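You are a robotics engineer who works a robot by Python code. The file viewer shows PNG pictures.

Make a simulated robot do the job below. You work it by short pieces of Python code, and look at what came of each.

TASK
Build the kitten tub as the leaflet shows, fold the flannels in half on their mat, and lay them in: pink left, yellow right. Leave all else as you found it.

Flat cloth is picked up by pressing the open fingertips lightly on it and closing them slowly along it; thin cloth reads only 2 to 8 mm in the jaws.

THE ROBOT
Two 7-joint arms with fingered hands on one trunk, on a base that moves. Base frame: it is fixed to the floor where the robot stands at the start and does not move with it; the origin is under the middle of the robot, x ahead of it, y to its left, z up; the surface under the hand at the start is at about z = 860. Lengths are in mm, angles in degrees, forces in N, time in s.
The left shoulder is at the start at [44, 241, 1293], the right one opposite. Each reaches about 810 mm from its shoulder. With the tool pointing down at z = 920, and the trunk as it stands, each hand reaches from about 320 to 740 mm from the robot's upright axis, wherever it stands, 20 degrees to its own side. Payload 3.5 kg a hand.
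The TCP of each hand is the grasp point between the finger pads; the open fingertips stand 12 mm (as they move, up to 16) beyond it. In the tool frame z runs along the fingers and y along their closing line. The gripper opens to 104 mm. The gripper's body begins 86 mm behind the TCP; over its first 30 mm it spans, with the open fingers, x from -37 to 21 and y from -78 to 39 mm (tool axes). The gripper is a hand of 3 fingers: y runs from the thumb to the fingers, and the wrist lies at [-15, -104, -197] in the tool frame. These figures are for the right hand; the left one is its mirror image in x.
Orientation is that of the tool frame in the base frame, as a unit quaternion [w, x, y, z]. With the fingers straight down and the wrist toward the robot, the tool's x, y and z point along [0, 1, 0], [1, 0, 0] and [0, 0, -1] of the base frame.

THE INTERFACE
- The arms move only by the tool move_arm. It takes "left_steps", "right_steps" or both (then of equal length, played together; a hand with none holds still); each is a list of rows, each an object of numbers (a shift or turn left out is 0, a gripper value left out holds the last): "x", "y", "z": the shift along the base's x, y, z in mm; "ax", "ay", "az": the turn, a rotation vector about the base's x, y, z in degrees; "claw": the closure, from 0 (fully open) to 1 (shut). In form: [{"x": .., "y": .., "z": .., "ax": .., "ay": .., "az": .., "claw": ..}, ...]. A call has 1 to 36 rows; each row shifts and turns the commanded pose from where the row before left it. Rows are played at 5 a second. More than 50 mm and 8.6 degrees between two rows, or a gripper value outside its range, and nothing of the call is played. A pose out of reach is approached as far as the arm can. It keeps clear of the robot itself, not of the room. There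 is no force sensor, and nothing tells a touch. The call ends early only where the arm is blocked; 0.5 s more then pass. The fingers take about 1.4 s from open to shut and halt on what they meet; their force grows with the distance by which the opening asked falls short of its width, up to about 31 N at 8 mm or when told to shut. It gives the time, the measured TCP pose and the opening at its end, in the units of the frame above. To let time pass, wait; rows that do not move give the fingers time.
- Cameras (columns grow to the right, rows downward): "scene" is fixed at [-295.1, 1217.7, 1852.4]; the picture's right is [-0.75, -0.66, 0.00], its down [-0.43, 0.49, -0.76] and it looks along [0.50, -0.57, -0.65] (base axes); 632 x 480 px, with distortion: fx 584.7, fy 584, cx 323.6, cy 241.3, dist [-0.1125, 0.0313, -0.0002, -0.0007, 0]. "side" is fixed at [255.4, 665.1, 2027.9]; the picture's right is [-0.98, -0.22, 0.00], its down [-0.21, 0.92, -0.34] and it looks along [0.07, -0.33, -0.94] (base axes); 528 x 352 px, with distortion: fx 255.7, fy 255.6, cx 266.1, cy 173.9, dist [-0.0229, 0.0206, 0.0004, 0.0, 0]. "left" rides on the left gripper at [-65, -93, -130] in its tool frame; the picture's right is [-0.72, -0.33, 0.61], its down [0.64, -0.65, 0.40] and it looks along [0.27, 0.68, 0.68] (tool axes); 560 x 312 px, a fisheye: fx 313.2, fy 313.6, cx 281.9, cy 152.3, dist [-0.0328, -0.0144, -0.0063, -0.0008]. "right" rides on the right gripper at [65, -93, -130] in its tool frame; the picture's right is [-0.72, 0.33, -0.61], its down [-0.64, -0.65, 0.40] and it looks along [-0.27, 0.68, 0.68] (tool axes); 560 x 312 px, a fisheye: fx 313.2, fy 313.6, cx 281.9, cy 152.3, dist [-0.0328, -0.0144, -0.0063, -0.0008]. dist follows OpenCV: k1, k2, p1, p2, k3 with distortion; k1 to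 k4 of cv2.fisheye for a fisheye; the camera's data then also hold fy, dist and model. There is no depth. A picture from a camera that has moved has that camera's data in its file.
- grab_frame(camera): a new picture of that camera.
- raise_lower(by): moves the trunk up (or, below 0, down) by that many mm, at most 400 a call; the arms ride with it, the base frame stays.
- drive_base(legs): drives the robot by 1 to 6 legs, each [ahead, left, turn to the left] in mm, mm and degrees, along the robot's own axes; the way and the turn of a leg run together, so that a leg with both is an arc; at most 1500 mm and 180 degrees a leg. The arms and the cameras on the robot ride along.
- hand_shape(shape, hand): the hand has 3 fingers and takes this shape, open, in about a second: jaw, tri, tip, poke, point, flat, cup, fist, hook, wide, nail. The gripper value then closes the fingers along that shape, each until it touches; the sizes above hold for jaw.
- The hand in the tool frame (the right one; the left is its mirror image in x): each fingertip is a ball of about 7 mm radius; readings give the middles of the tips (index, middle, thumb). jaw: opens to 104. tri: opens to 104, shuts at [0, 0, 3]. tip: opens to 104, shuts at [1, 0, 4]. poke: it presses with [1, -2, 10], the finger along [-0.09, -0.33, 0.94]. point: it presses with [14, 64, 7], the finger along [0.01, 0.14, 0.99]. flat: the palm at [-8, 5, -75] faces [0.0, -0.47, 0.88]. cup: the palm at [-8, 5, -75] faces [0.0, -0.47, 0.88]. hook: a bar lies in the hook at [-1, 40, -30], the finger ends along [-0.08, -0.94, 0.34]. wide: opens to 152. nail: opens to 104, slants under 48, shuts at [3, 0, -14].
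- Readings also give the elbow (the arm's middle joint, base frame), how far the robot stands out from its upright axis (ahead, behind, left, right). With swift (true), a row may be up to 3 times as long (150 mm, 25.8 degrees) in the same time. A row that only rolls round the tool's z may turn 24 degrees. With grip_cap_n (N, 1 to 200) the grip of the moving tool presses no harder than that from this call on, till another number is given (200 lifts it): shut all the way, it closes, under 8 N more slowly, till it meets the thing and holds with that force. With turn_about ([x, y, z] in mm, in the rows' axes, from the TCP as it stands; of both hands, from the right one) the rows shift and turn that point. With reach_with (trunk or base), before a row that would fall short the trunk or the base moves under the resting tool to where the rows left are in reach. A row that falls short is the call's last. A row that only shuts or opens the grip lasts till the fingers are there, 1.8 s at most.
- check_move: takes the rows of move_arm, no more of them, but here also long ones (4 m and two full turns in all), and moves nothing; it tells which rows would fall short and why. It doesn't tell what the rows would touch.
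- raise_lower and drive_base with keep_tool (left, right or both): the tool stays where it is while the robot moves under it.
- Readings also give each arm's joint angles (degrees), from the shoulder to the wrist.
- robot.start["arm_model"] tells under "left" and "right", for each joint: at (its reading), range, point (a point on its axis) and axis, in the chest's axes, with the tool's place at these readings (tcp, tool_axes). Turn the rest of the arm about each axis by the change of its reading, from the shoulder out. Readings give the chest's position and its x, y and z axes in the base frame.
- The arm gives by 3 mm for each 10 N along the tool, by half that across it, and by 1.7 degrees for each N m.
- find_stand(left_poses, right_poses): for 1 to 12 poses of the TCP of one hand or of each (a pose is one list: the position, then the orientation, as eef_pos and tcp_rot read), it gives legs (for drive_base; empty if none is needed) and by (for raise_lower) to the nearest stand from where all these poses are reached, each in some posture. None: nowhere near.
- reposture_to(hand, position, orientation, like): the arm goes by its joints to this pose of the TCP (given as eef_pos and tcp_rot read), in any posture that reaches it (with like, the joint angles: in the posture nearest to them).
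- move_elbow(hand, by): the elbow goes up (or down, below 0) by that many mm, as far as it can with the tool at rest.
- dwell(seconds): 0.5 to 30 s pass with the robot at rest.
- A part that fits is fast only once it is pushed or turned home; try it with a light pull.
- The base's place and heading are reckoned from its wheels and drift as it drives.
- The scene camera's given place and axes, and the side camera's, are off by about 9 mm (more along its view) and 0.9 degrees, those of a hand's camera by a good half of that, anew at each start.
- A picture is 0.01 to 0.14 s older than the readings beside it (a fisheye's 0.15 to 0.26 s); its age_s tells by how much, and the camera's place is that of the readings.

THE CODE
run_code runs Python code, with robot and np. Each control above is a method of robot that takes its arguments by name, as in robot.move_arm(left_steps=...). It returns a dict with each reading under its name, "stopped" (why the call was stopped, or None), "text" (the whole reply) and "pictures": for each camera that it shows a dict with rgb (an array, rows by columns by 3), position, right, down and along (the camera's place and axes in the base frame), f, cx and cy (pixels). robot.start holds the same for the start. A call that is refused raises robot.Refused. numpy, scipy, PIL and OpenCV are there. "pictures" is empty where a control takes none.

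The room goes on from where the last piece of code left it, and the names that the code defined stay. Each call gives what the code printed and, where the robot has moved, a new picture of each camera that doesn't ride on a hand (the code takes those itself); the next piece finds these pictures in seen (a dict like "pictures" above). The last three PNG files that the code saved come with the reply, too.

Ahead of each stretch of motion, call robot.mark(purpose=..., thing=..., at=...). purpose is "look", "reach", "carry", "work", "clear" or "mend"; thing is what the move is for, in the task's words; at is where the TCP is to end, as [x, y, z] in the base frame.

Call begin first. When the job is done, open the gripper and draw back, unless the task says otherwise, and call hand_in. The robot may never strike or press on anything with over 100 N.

Request:
begin()

```text
The code runs in /workdir/runs/start0.
clock: 0.0
left_eef_pos: [240.2, 537.0, 1062.4]
left_tcp_rot: [0.0, 0.707, 0.707, 0.0]
left_width: 103.6
left_shape: jaw
left_fingertips: [[-6.1, 58.0, 2.9], [10.7, 59.3, 4.0], [0.0, -58.6, 2.6]]
left_joint angles: [-32.4, 38.4, 70.7, 123.5, 74.3, -90.1, -15.9]
left_elbow: [-77.5, 448.8, 1107.8]
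right_eef_pos: [538.0, -106.5, 1027.7]
right_tcp_rot: [-0.001, 0.707, 0.707, 0.0]
right_width: 103.5
right_shape: jaw
right_fingertips: [[5.8, 58.6, 2.7], [-10.4, 59.3, 4.0], [-0.4, -59.0, 1.8]]
right_joint angles: [51.1, 18.6, -45.6, 101.2, 20.3, -94.7, 46.7]
right_elbow: [273.7, -319.1, 1108.8]
trunk travel left (down, up): [-388.0, 366.0]
robot x, y, heading: [-0.2, -0.8, -0.1]
stands out: [614.0, 240.0, 596.0, 387.0]
chest position: [23.4, -0.3, 1293.1]
chest axes: [[0.9977, 0.0, -0.0679], [0.0, 1.0, 0.0], [0.0679, 0.0, 0.9977]]
at 0 s; pictures: scene, side
```

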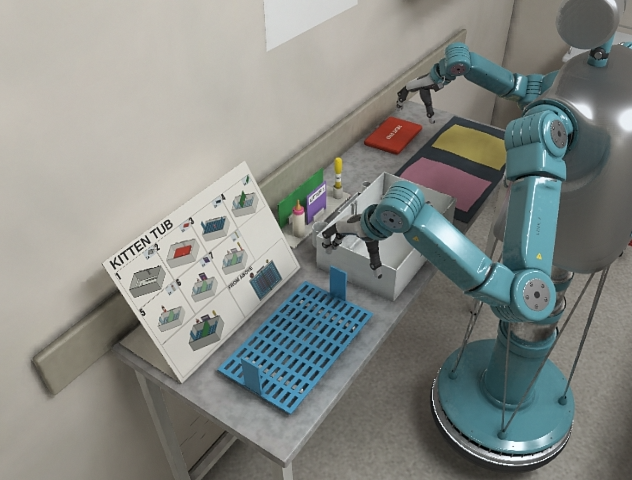

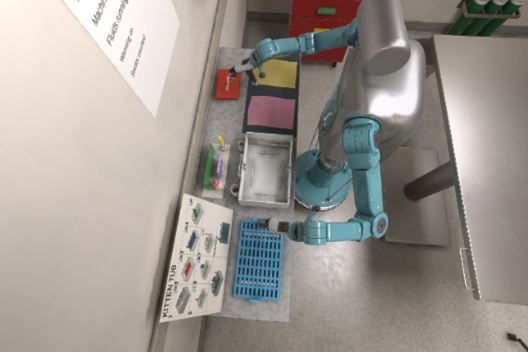

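```python
from PIL import Image
import cv2, json
def save(name, rgb, s=1, box=None):
    im = Image.fromarray(rgb)
    if box: im = im.crop(box)
    if s!=1: im = im.resize((int(im.width*s), int(im.height*s)), Image.LANCZOS)
    im.save(name)
print(robot.start.keys())
P = {}
for c in ['scene','side','left','right']:
    r = robot.grab_frame(camera=c)
    P[c] = r['pictures'][c]
    print(c, {k:(v if k!='rgb' else v.shape) for k,v in P[c].items()})
save('a.png', P['scene']['rgb'], 5, (95,150,315,390))
save('b.png', P['left']['rgb'], 2)
save('c.png', P['right']['rgb'], 2)
print(robot.start['arm_model'])
```

```text
dict_keys(['stopped', 'text', 'clock', 'left_eef_pos', 'left_tcp_rot', 'left_width', 'left_shape', 'left_fingertips', 'left_joint angles', 'left_elbow', 'right_eef_pos', 'right_tcp_rot', 'right_width', 'right_shape', 'right_fingertips', 'right_joint angles', 'right_elbow', 'trunk travel left (down, up)', 'robot x, y, heading', 'stands out', 'chest position', 'chest axes', 'pictures', 'arm_model'])
scene {'position': array([-295.1, 1217.7, 1852.4]), 'right': array([-0.7534, -0.6576,  0.    ]), 'down': array([-0.4273,  0.4896, -0.7601]), 'along': array([ 0.4998, -0.5726, -0.6498]), 'f': 584.7, 'cx': 323.6, 'cy': 241.3, 'fy': 584.0, 'dist': array([-0.1125,  0.0313, -0.0002, -0.0007,  0.    ]), 'model': 'radial', 'age_s': 0.053, 'rgb': (480, 632, 3)}
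side {'position': array([ 255.4,  665.1, 2027.9]), 'right': array([-0.9752, -0.2212,  0.    ]), 'down': array([-0.2081,  0.9175, -0.3389]), 'along': array([ 0.075 , -0.3305, -0.9408]), 'f': 255.7, 'cx': 266.1, 'cy': 173.9, 'fy': 255.6, 'dist': array([-0.0229,  0.0206,  0.0004,  0.    ,  0.    ]), 'model': 'radial', 'age_s': 0.073, 'rgb': (352, 528, 3)}
left {'position': array([ 146.7,  471.4, 1192.1]), 'right': array([-0.3267, -0.7192, -0.6133]), 'down': array([-0.653 ,  0.6408, -0.4036]), 'along': array([ 0.6833,  0.2686, -0.6789]), 'f': 313.2, 'cx': 281.9, 'cy': 152.3, 'fy': 313.6, 'dist': array([-0.0328, -0.0144, -0.0063, -0.0008]), 'model': 'fisheye', 'age_s': 0.198, 'rgb': (312, 560, 3)}
right {'position': array([ 446.4,  -40.3, 1157.7]), 'right': array([ 0.3275, -0.7182,  0.614 ]), 'down': array([-0.6524, -0.642 , -0.4029]), 'along': array([ 0.6835, -0.2686, -0.6787]), 'f': 313.2, 'cx': 281.9, 'cy': 152.3, 'fy': 313.6, 'dist': array([-0.0328, -0.0144, -0.0063, -0.0008]), 'model': 'fisheye', 'age_s': 0.234, 'rgb': (312, 560, 3)}
{'left': {'at': [-32.36, 38.44, 70.68, 123.48, 74.35, -90.07, -15.87], 'range': [[-66.0, 170.0], [-23.0, 147.0], [-147.0, 147.0], [2.0, 144.0], [-164.0, 164.0], [-115.0, 115.0], [-172.0, 172.0]], 'point': [[20.0, 173.5, 0.0], [20.0, 240.5, 0.0], [-17.9, 296.8, -59.9], [-89.4, 449.3, -190.4], [-25.3, 500.2, -145.0], [112.2, 552.0, -25.6], [148.2, 552.0, -67.2]], 'axis': [[0.0, -1.0, 0.0], [0.8447, 0.0, -0.5353], [0.4193, -0.6217, 0.6616], [0.687, -0.2592, -0.6789], [-0.7263, -0.2735, -0.6306], [0.2067, -0.9619, 0.179], [-0.6546, 0.0, 0.756]], 'slides': [False, False, False, False, False, False, False], 'tcp': [229.8, 536.9, -215.3], 'tool_axes': [[0.0, 1.0, 0.0], [0.9977, 0.0, 0.0679], [0.0679, 0.0, -0.9977]]}, 'right': {'at': [51.05, 18.57,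 -45.57, 101.17, 20.29, -94.75, 46.7], 'range': [[-66.0, 170.0], [-23.0, 147.0], [-147.0, 147.0], [2.0, 144.0], [-164.0, 164.0], [-115.0, 115.0], [-172.0, 172.0]], 'point': [[20.0, -173.5, 0.0], [20.0, -240.5, 0.0], [86.7, -269.3, -53.9], [260.1, -317.1, -168.2], [325.5, -257.7, -137.4], [413.0, -120.3, -41.0], [449.0, -120.3, -82.5]], 'axis': [[0.0, -1.0, 0.0], [-0.6286, 0.0, -0.7777], [0.7372, -0.3185, -0.5959], [0.2755, -0.6636, 0.6955], [0.4624, 0.7258, 0.5093], [0.5507, -0.6852, 0.4766], [0.6543, -0.0002, -0.7562]], 'slides': [False, False, False, False, False, False, False], 'tcp': [530.5, -105.2, -230.7], 'tool_axes': [[-0.0005, 1.0, -0.0007], [0.9977, 0.0006, 0.0674], [0.0674, -0.0007, -0.9977]]}}
at 0 s; pictures: a.png, b.png, c.png
```

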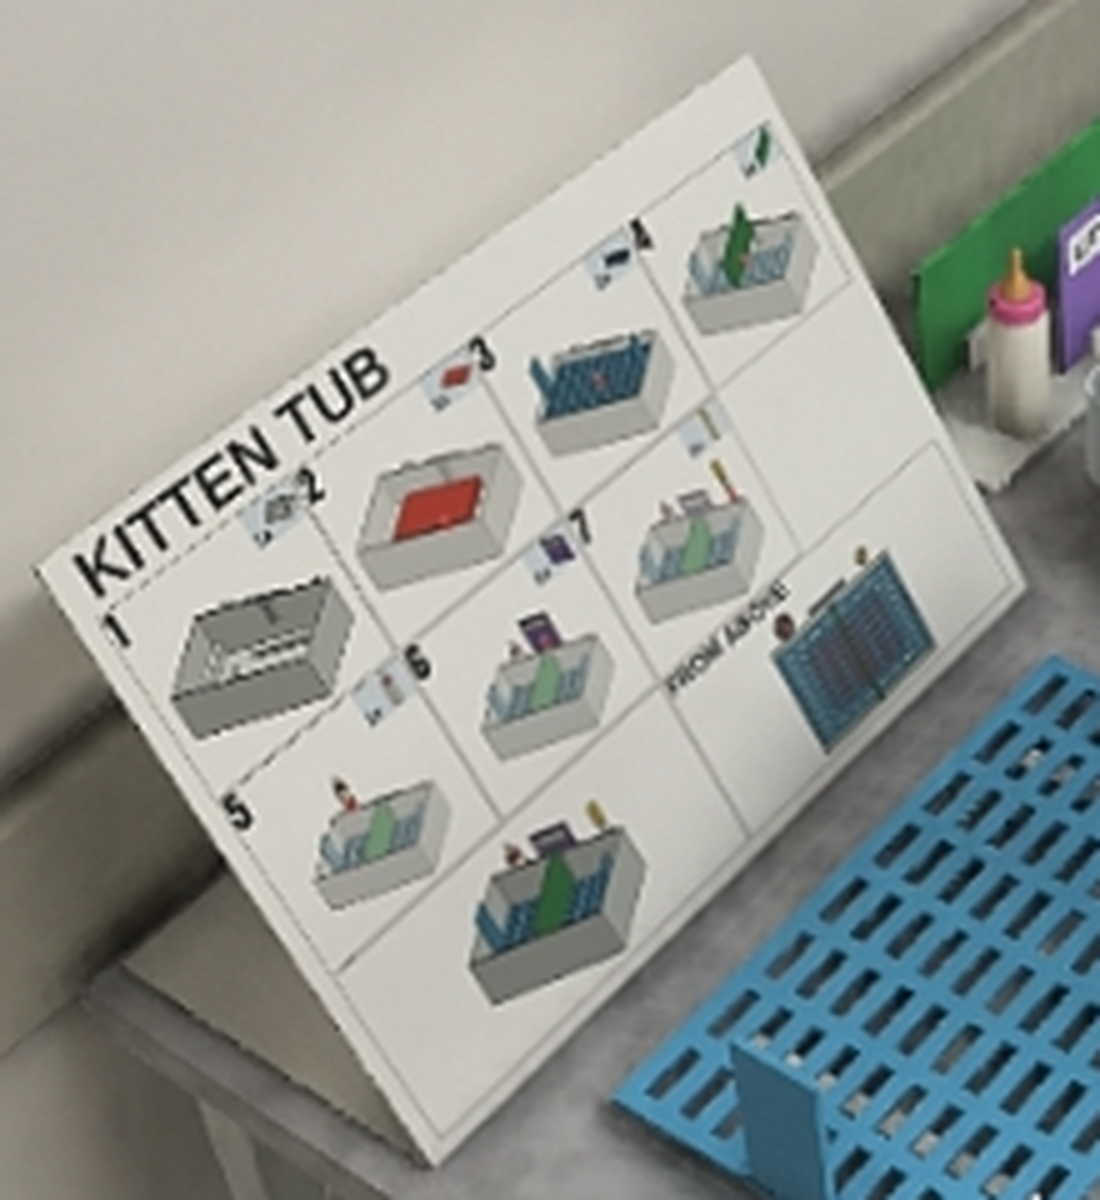

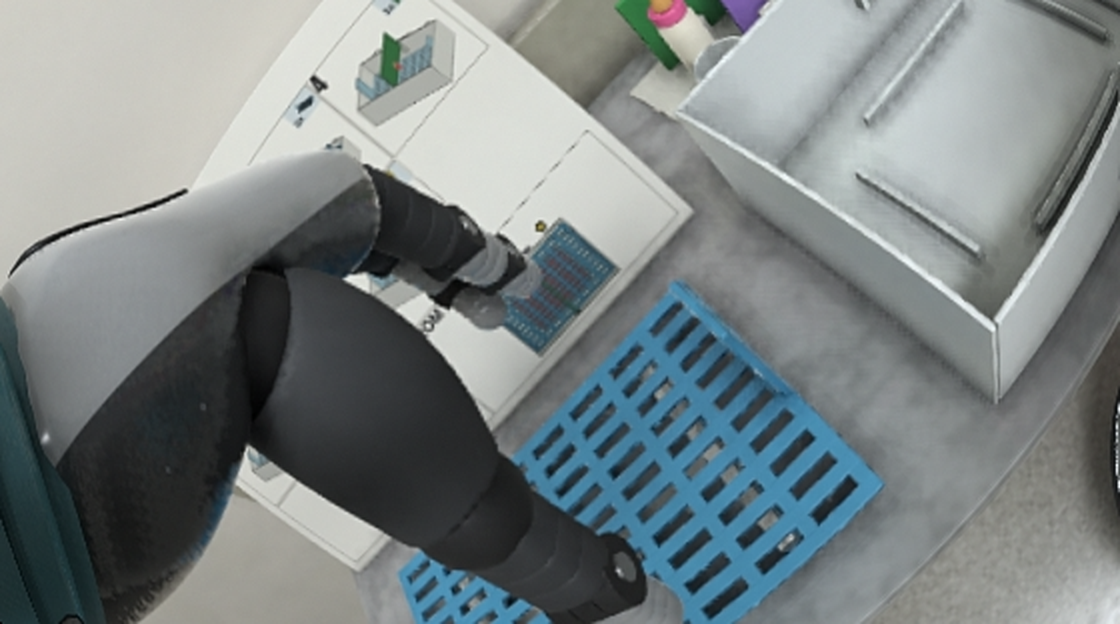

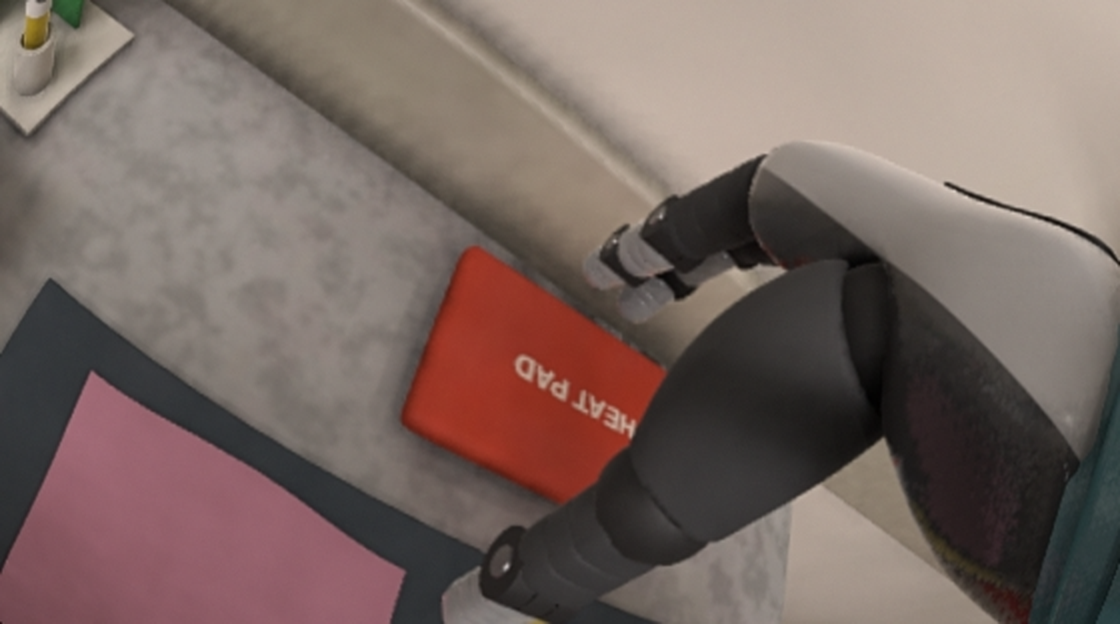

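```python
save('a.png', P['scene']['rgb'], 5, (260,130,480,320))
save('b.png', P['side']['rgb'], 7, (180,110,320,240))
save('c.png', P['side']['rgb'], 4, (140,30,330,340))
```

```text
at 0 s; pictures: a.png, b.png, c.png
```

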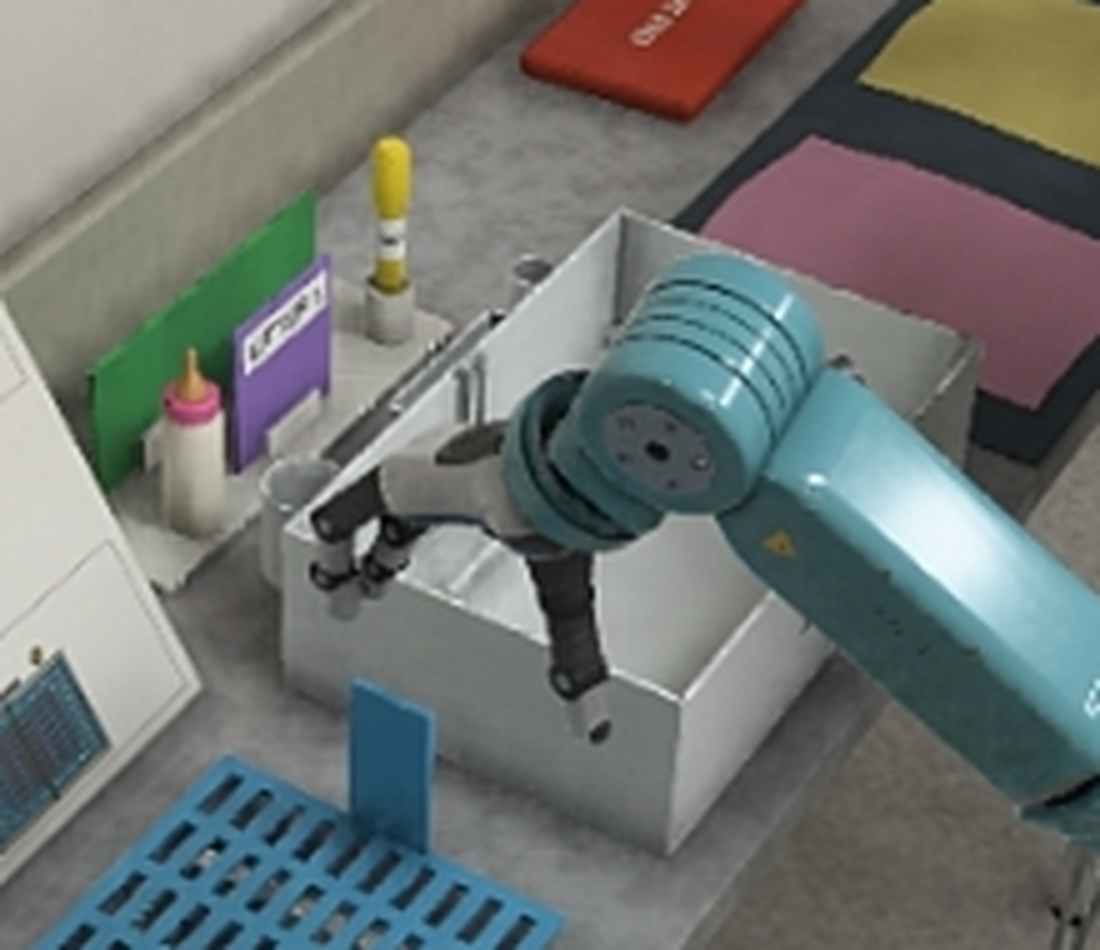

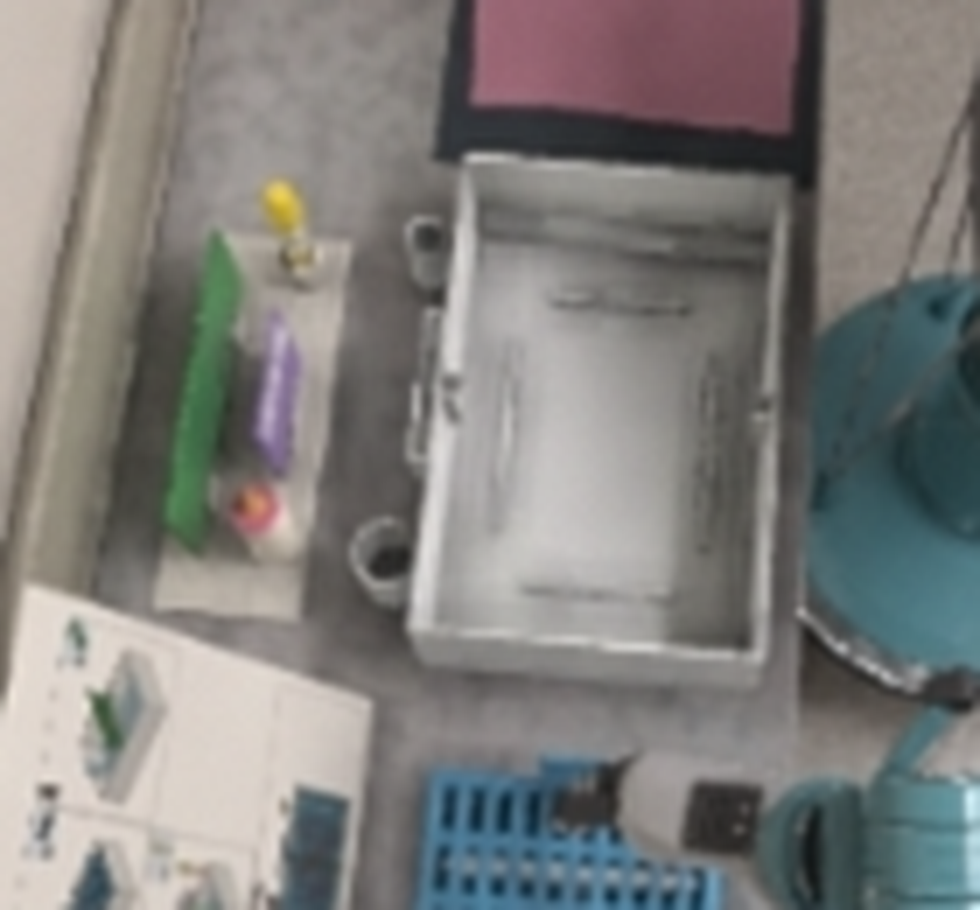

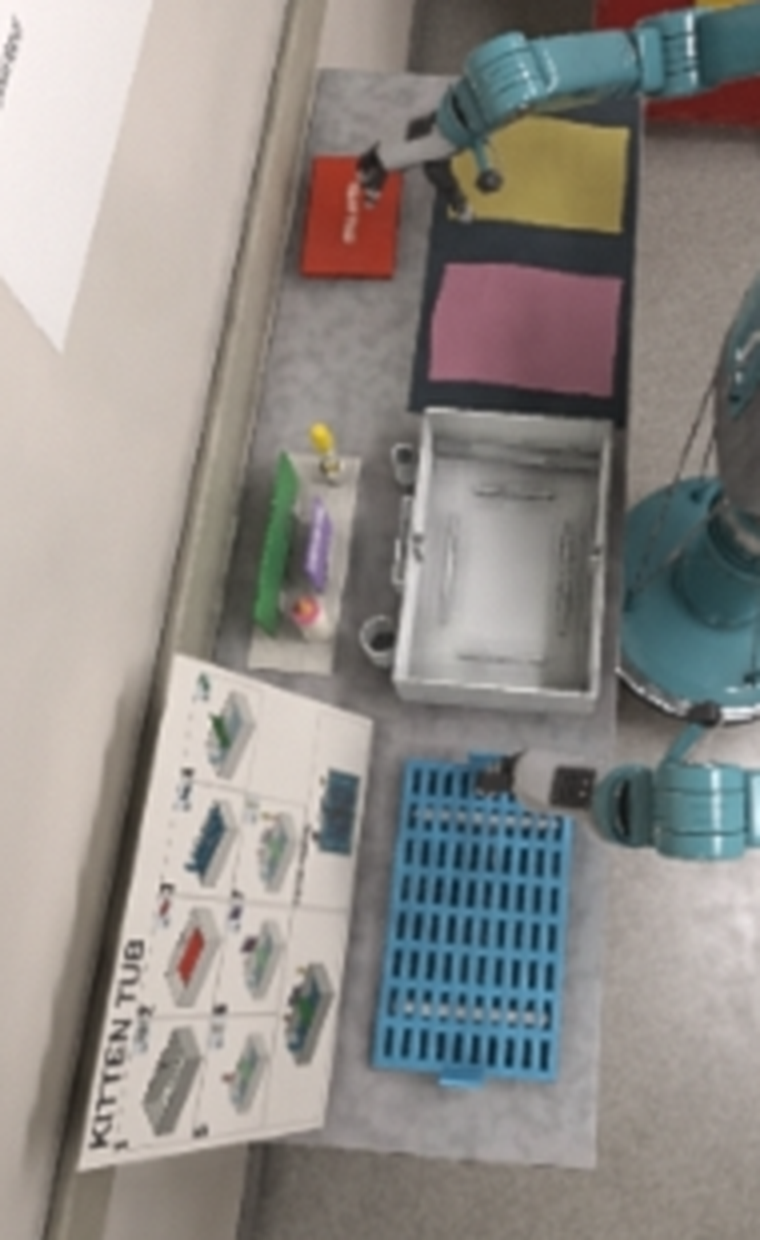

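```python
from scipy.spatial.transform import Rotation as Rot
from scipy.optimize import least_squares
np.set_printoptions(precision=1, suppress=True, linewidth=150)
def Kmat(c): return np.array([[c['f'],0,c['cx']],[0,c['fy'],c['cy']],[0,0,1.]])
def Rc(c):
    R=np.array([c['right'],c['down'],c['along']],float)
    U,_,Vt=np.linalg.svd(R); return U@Vt
def ray(c,uv):
    p=np.array(uv,float).reshape(-1,1,2)
    if c['model']=='fisheye': n=cv2.fisheye.undistortPoints(p,Kmat(c),np.array(c['dist'],float))
    else: n=cv2.undistortPointsIter(p,Kmat(c),np.array(c['dist'],float),None,None,(3,50,1e-9))
    n=n.reshape(-1,2); d=np.c_[n,np.ones(len(n))]@Rc(c)
    d/=np.linalg.norm(d,axis=1)[:,None]
    return d if np.ndim(uv)>1 else d[0]
def proj(c,X):
    X=np.array(X,float); one=X.ndim==1; X=X.reshape(-1,3)
    q=(X-c['position'])@Rc(c).T
    if c['model']=='fisheye':
        r=np.hypot(q[:,0],q[:,1]); th=np.arctan2(r,q[:,2]); k=c['dist']
        td=th*(1+k[0]*th**2+k[1]*th**4+k[2]*th**6+k[3]*th**8)
        x=q[:,0]/np.maximum(r,1e-9)*td; y=q[:,1]/np.maximum(r,1e-9)*td
    else:
        x=q[:,0]/q[:,2]; y=q[:,1]/q[:,2]; k1,k2,p1,p2,k3=c['dist']; r2=x*x+y*y
        f=1+k1*r2+k2*r2**2+k3*r2**3
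        x,y=x*f+2*p1*x*y+p2*(r2+2*x*x), y*f+p1*(r2+2*y*y)+2*p2*x*y
    uv=np.c_[c['f']*x+c['cx'],c['fy']*y+c['cy']]
    return uv[0] if one else uv
def onz(c,uv,z):
    d=ray(c,uv); o=np.array(c['position'],float)
    if d.ndim==1: return o+d*(z-o[2])/d[2]
    return o+d*((z-o[2])/d[:,2])[:,None]
def tri(*obs):
    A=np.zeros((3,3)); b=np.zeros(3)
    for c,uv in obs:
        d=ray(c,uv); M=np.eye(3)-np.outer(d,d); A+=M; b+=M@c['position']
    X=np.linalg.solve(A,b)
    return X,[round(float(np.linalg.norm(proj(c,X)-uv)),1) for c,uv in obs]
def zp(x,y,s,box): return (box[0]+(x+.5)/s-.5, box[1]+(y+.5)/s-.5)
sc=lambda x,y: zp(x,y,5,(260,130))
sd=lambda x,y: zp(x,y,7,(180,110))
sd4=lambda x,y: zp(x,y,4,(140,30))
h2=lambda x,y: zp(x,y,2,(0,0))
S,D,L,R_=P['scene'],P['side'],P['left'],P['right']
print('tub top near-left', tri((S,sc(682,700)),(D,sd(762,655)),(L,h2(997,322))))
print('tub top far-left', tri((S,sc(286,527)),(D,sd(412,630)),(L,h2(679,112))))
print('tub top far-right', tri((S,sc(622,210)),(D,sd(466,156))))
print('tub top near-right', tri((S,sc(980,343)),(D,sd(790,178))))
print('tub bottom near-left', tri((S,sc(670,855)),(D,sd(757,688)),(L,h2(997,402))))
print('therm top', tri((S,sc(392,143)),(D,sd(280,192))))
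print('bottle tip', tri((S,sc(191,350)),(D,sd(242,503))))
print('green top L', tri((S,sc(90,370)),(D,sd(168,522))))
print('green top R', tri((S,sc(315,189)),(D,sd(217,230))))
print('card top L', tri((S,sc(237,330)),(D,sd(256,440))))
print('card top R', tri((S,sc(329,256)),(D,sd(277,311))))
print('grid far right', tri((S,sc(229,757)),(D,sd(428,769)),(L,h2(676,282))))
print('grid near right', tri((S,sc(563,918)),(L,h2(883,485))))
print('pad near-left', tri((S,sc(690,110)),(D,sd4(394,275)),(R_,h2(403,415))))
print('pad far-left', tri((S,sc(522,62)),(D,sd4(301,274)),(R_,h2(470,246))))
print('pink far-left', tri((D,sd4(428,379)),(R_,h2(92,371))))
print('pink far-right', tri((S,sc(812,137)),(D,sd4(446,263)),(R_,h2(405,572))))
print('pink near-left', tri((S,sc(1036,407)),(D,sd4(611,396))))
```

```text
tub top near-left (array([215.4, 401.1, 958.1]), [4.3, 1.0, 11.0])
tub top far-left (array([420.6, 437.1, 971.1]), [4.4, 2.1, 7.9])
tub top far-right (array([476.1,  91.7, 946.8]), [3.0, 1.7])
tub top near-right (array([259.6,  59.8, 942.9]), [1.8, 1.0])
tub bottom near-left (array([211.4, 402.8, 863.1]), [4.1, 1.4, 10.2])
therm top (array([582.1, 163.5, 981.1]), [2.7, 1.6])
bottle tip (array([543.9, 371.4, 974.1]), [4.2, 2.5])
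green top L (array([596.4, 388.3, 945.4]), [2.9, 1.7])
green top R (array([627.3, 179.6, 939.5]), [3.3, 2.0])
card top L (array([553.4, 324.9, 956.3]), [3.5, 2.1])
card top R (array([569.2, 232.4, 947.4]), [3.0, 1.8])
grid far right (array([398.3, 506. , 888.3]), [5.4, 2.7, 8.2])
grid near right (array([210.7, 484.1, 888.9]), [3.4, 7.4])
pad near-left (array([ 574. , -105.2,  894.5]), [6.1, 2.2, 13.9])
pad far-left (array([689.7, -82.8, 894. ]), [6.1, 2.8, 7.9])
pink far-left (array([500.4,  28.6, 894.8]), [0.1, 0.7])
pink far-right (array([ 517.2, -156.2,  869.4]), [6.2, 2.3, 15.9])
pink near-left (array([265.9, -35.6, 841.2]), [2.5, 1.3])
at 0 s; pictures: none, as the robot has not moved
```

```python
lf=lambda x,y: zp(x,y,5,(95,150))
def undist_pts(c,uv):
    d=ray(c,np.array(uv))@Rc(c).T
    return d[:,:2]/d[:,2:]
def rectify(c,corners,W,H):
    n=undist_pts(c,corners).astype(np.float32)
    Hm=cv2.getPerspectiveTransform(np.float32([[0,0],[W,0],[W,H],[0,H]]),n)
    xx,yy=np.meshgrid(np.arange(W),np.arange(H))
    q=np.c_[xx.ravel(),yy.ravel(),np.ones(W*H)]@Hm.T
    q=q/q[:,2:]
    uv=proj(c,c['position']+q@Rc(c)).astype(np.float32)
    return cv2.remap(c['rgb'],uv[:,0].reshape(H,W),uv[:,1].reshape(H,W),cv2.INTER_LANCZOS4)
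im=rectify(S,[lf(33,567),lf(750,54),lf(1027,587),lf(433,1167)],1400,1000)
save('a.png',im)
save('b.png',L['rgb'],5,(130,0,350,190))
save('c.png',L['rgb'],4,(300,0,560,210))
```

```text
at 0 s; pictures: a.png, b.png, c.png
```

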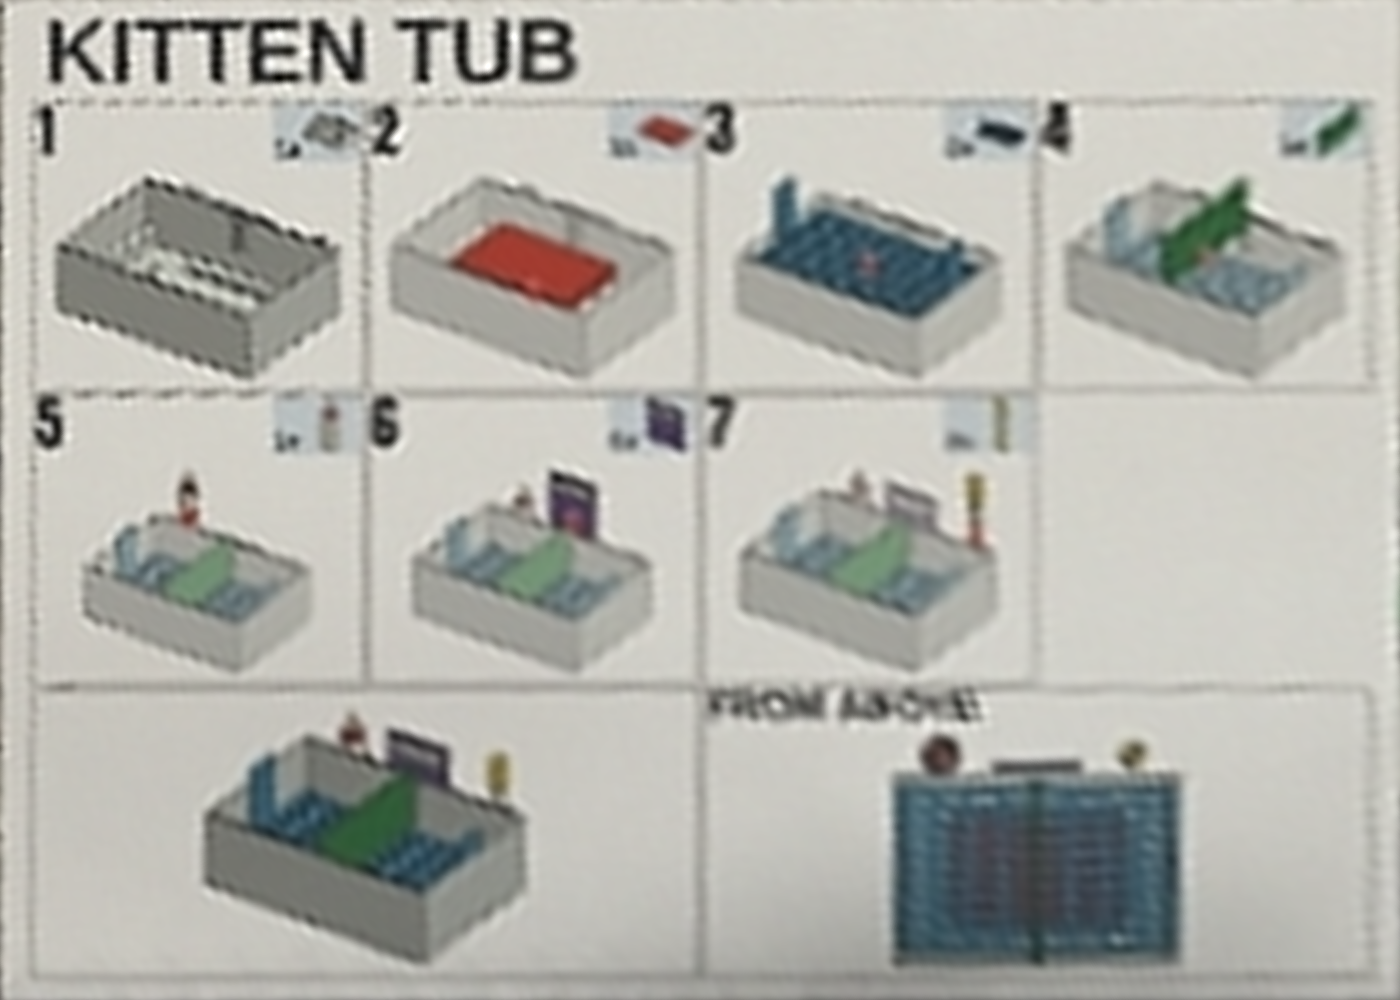

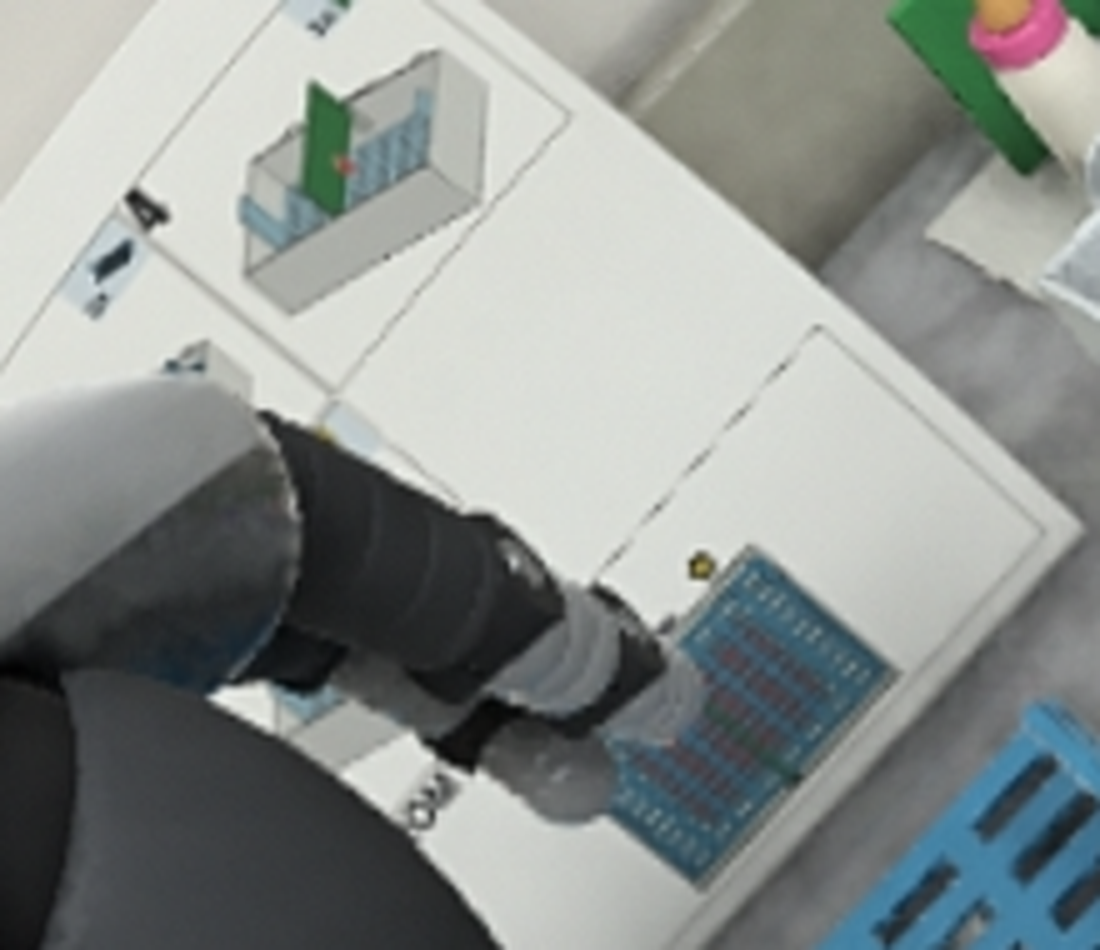

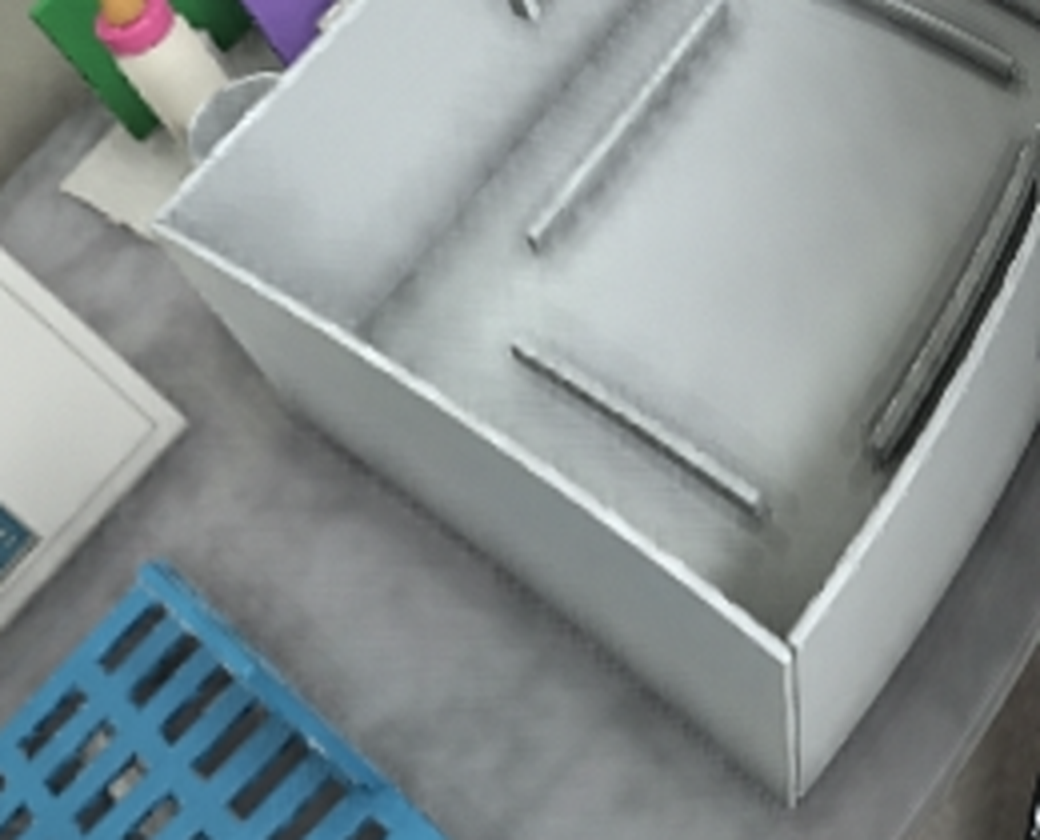

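```python
from PIL import ImageDraw
def q2R(q): return Rot.from_quat([q[1],q[2],q[3],q[0]]).as_matrix()
def R2q(R):
    x,y,z,w=Rot.from_matrix(R).as_quat(); return [w,x,y,z]
def tips(st,h): return np.array(st[h+'_eef_pos'])+np.array(st[h+'_fingertips'])@q2R(st[h+'_tcp_rot']).T
def view(c,box,s,pts=(),lines=(),name=None,gain=None,r=3):
    rgb=c['rgb']
    if gain is not None: rgb=np.clip((rgb.astype(float)-gain[0])*255/(gain[1]-gain[0]),0,255).astype(np.uint8)
    im=Image.fromarray(rgb).crop(box); im=im.resize((int(im.width*s),int(im.height*s)),Image.LANCZOS)
    d=ImageDraw.Draw(im)
    f=lambda X:(proj(c,X)+.5-np.array(box[:2]))*s-.5
    for X in pts:
        u=f(X); d.ellipse([u[0]-r,u[1]-r,u[0]+r,u[1]+r],outline=(255,0,0))
    for ln in lines:
        ln=np.array(ln,float)
        for a,b in zip(ln[:-1],ln[1:]):
            u=f(np.linspace(a,b,12)); d.line([tuple(p) for p in u],fill=(255,0,0),width=1)
    if name: im.save(name)
    return im
def tile(ims,name,cols=None):
    cols=cols or len(ims); w=max(i.width for i in ims); h=max(i.height for i in ims)
    T=Image.new('RGB',(w*cols,h*((len(ims)+cols-1)//cols)))
    for k,i in enumerate(ims): T.paste(i,((k%cols)*w,(k//cols)*h))
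    T.save(name)
st0=robot.start
tl,tr=tips(st0,'left'),tips(st0,'right')
tile([view(S,(315,225,395,285),8,tl),view(S,(380,75,460,135),8,tr),view(D,(240,210,300,255),10.66,tl),view(D,(215,50,275,95),10.66,tr)],'a.png',2)
tile([view(L,(200,90,400,312),3,tl),view(R_,(180,90,380,312),3,tr)],'b.png')
view(S,(200,255,390,480),5.5,name='c.png')
```

```text
at 0 s; pictures: a.png, b.png, c.png
```

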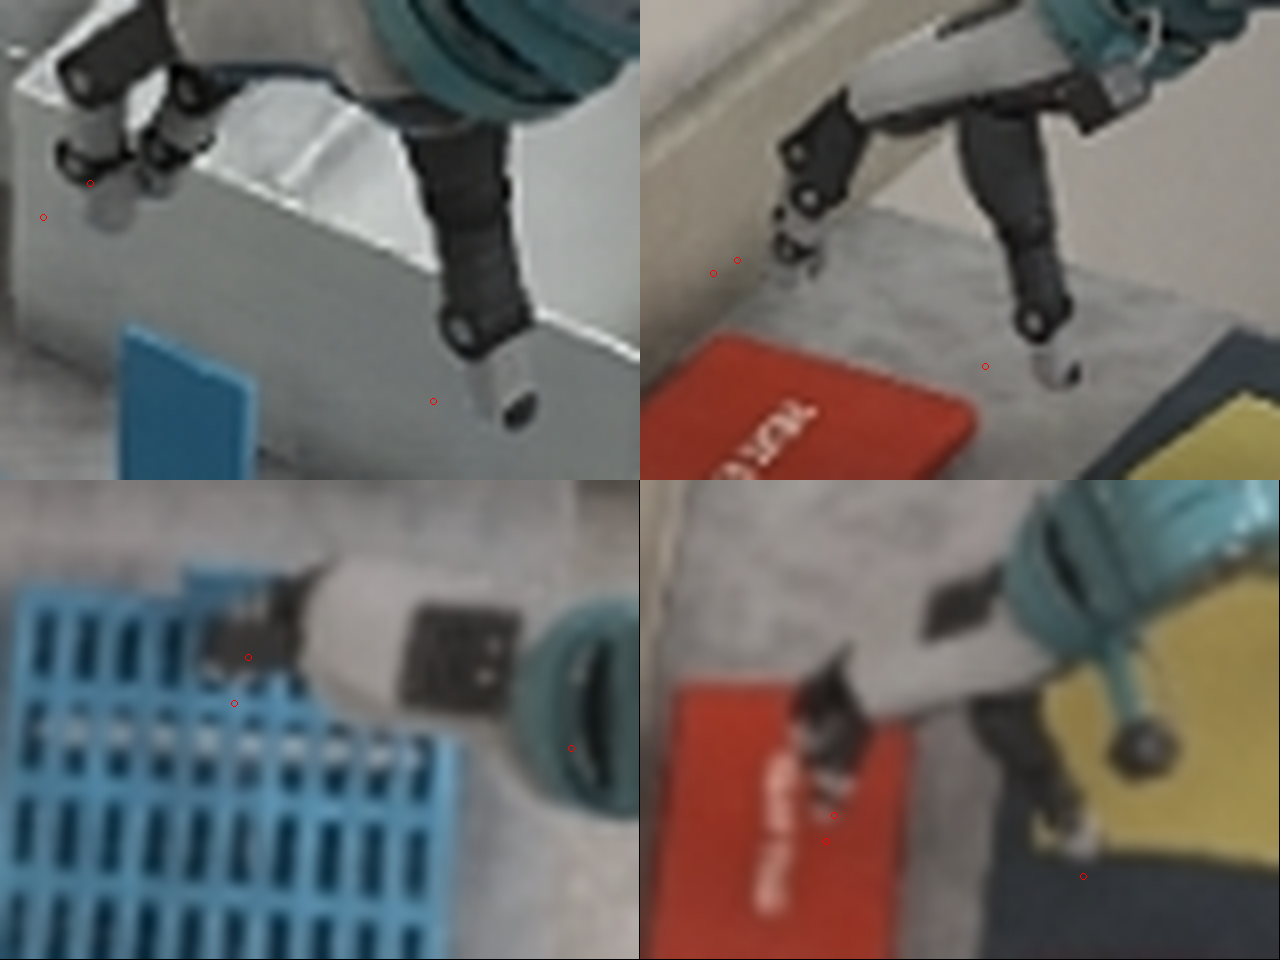

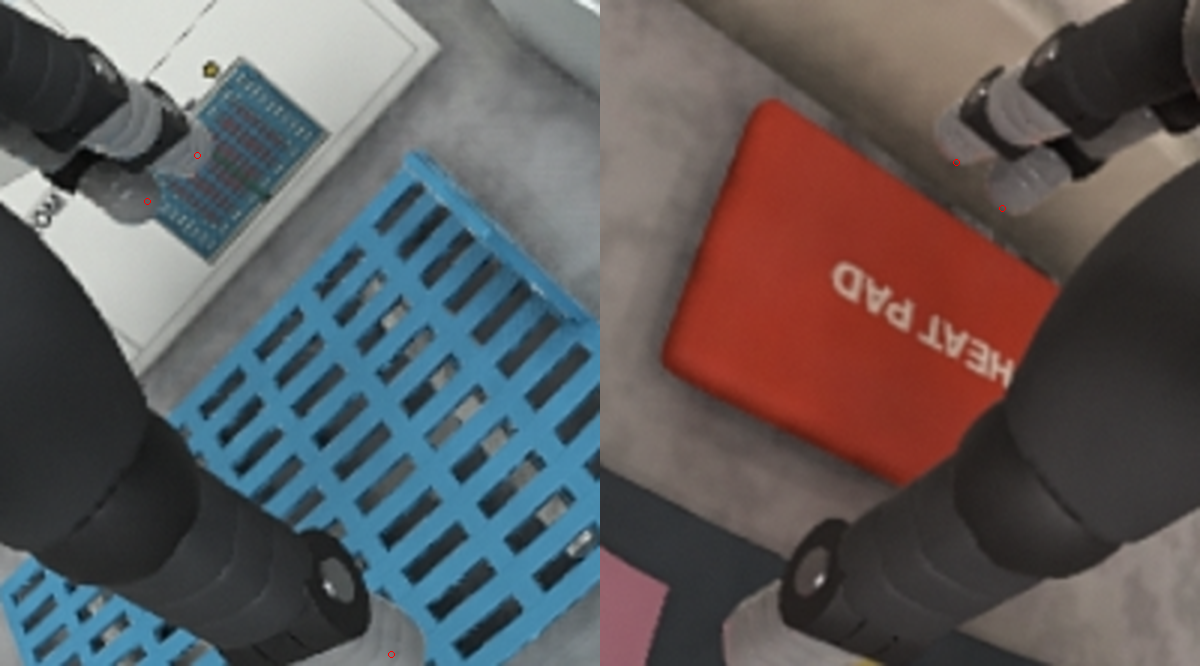

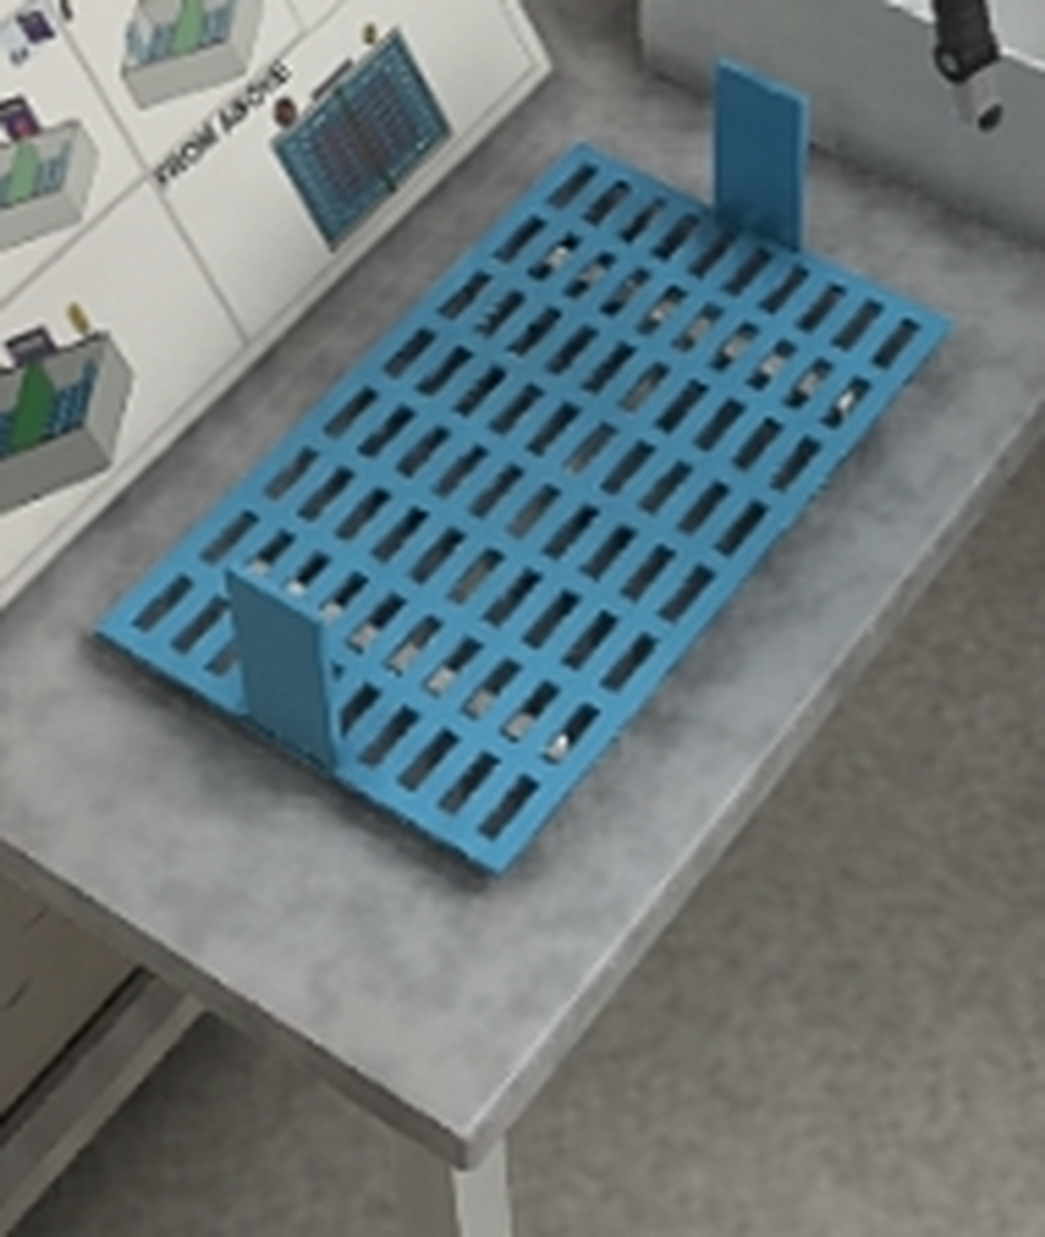

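```python
view(D,(220,205,300,330),9,name='a.png')
view(D,(205,40,310,145),10,name='b.png')
view(S,(355,100,520,230),7,name='c.png')
```

```text
at 0 s; pictures: a.png, b.png, c.png
```

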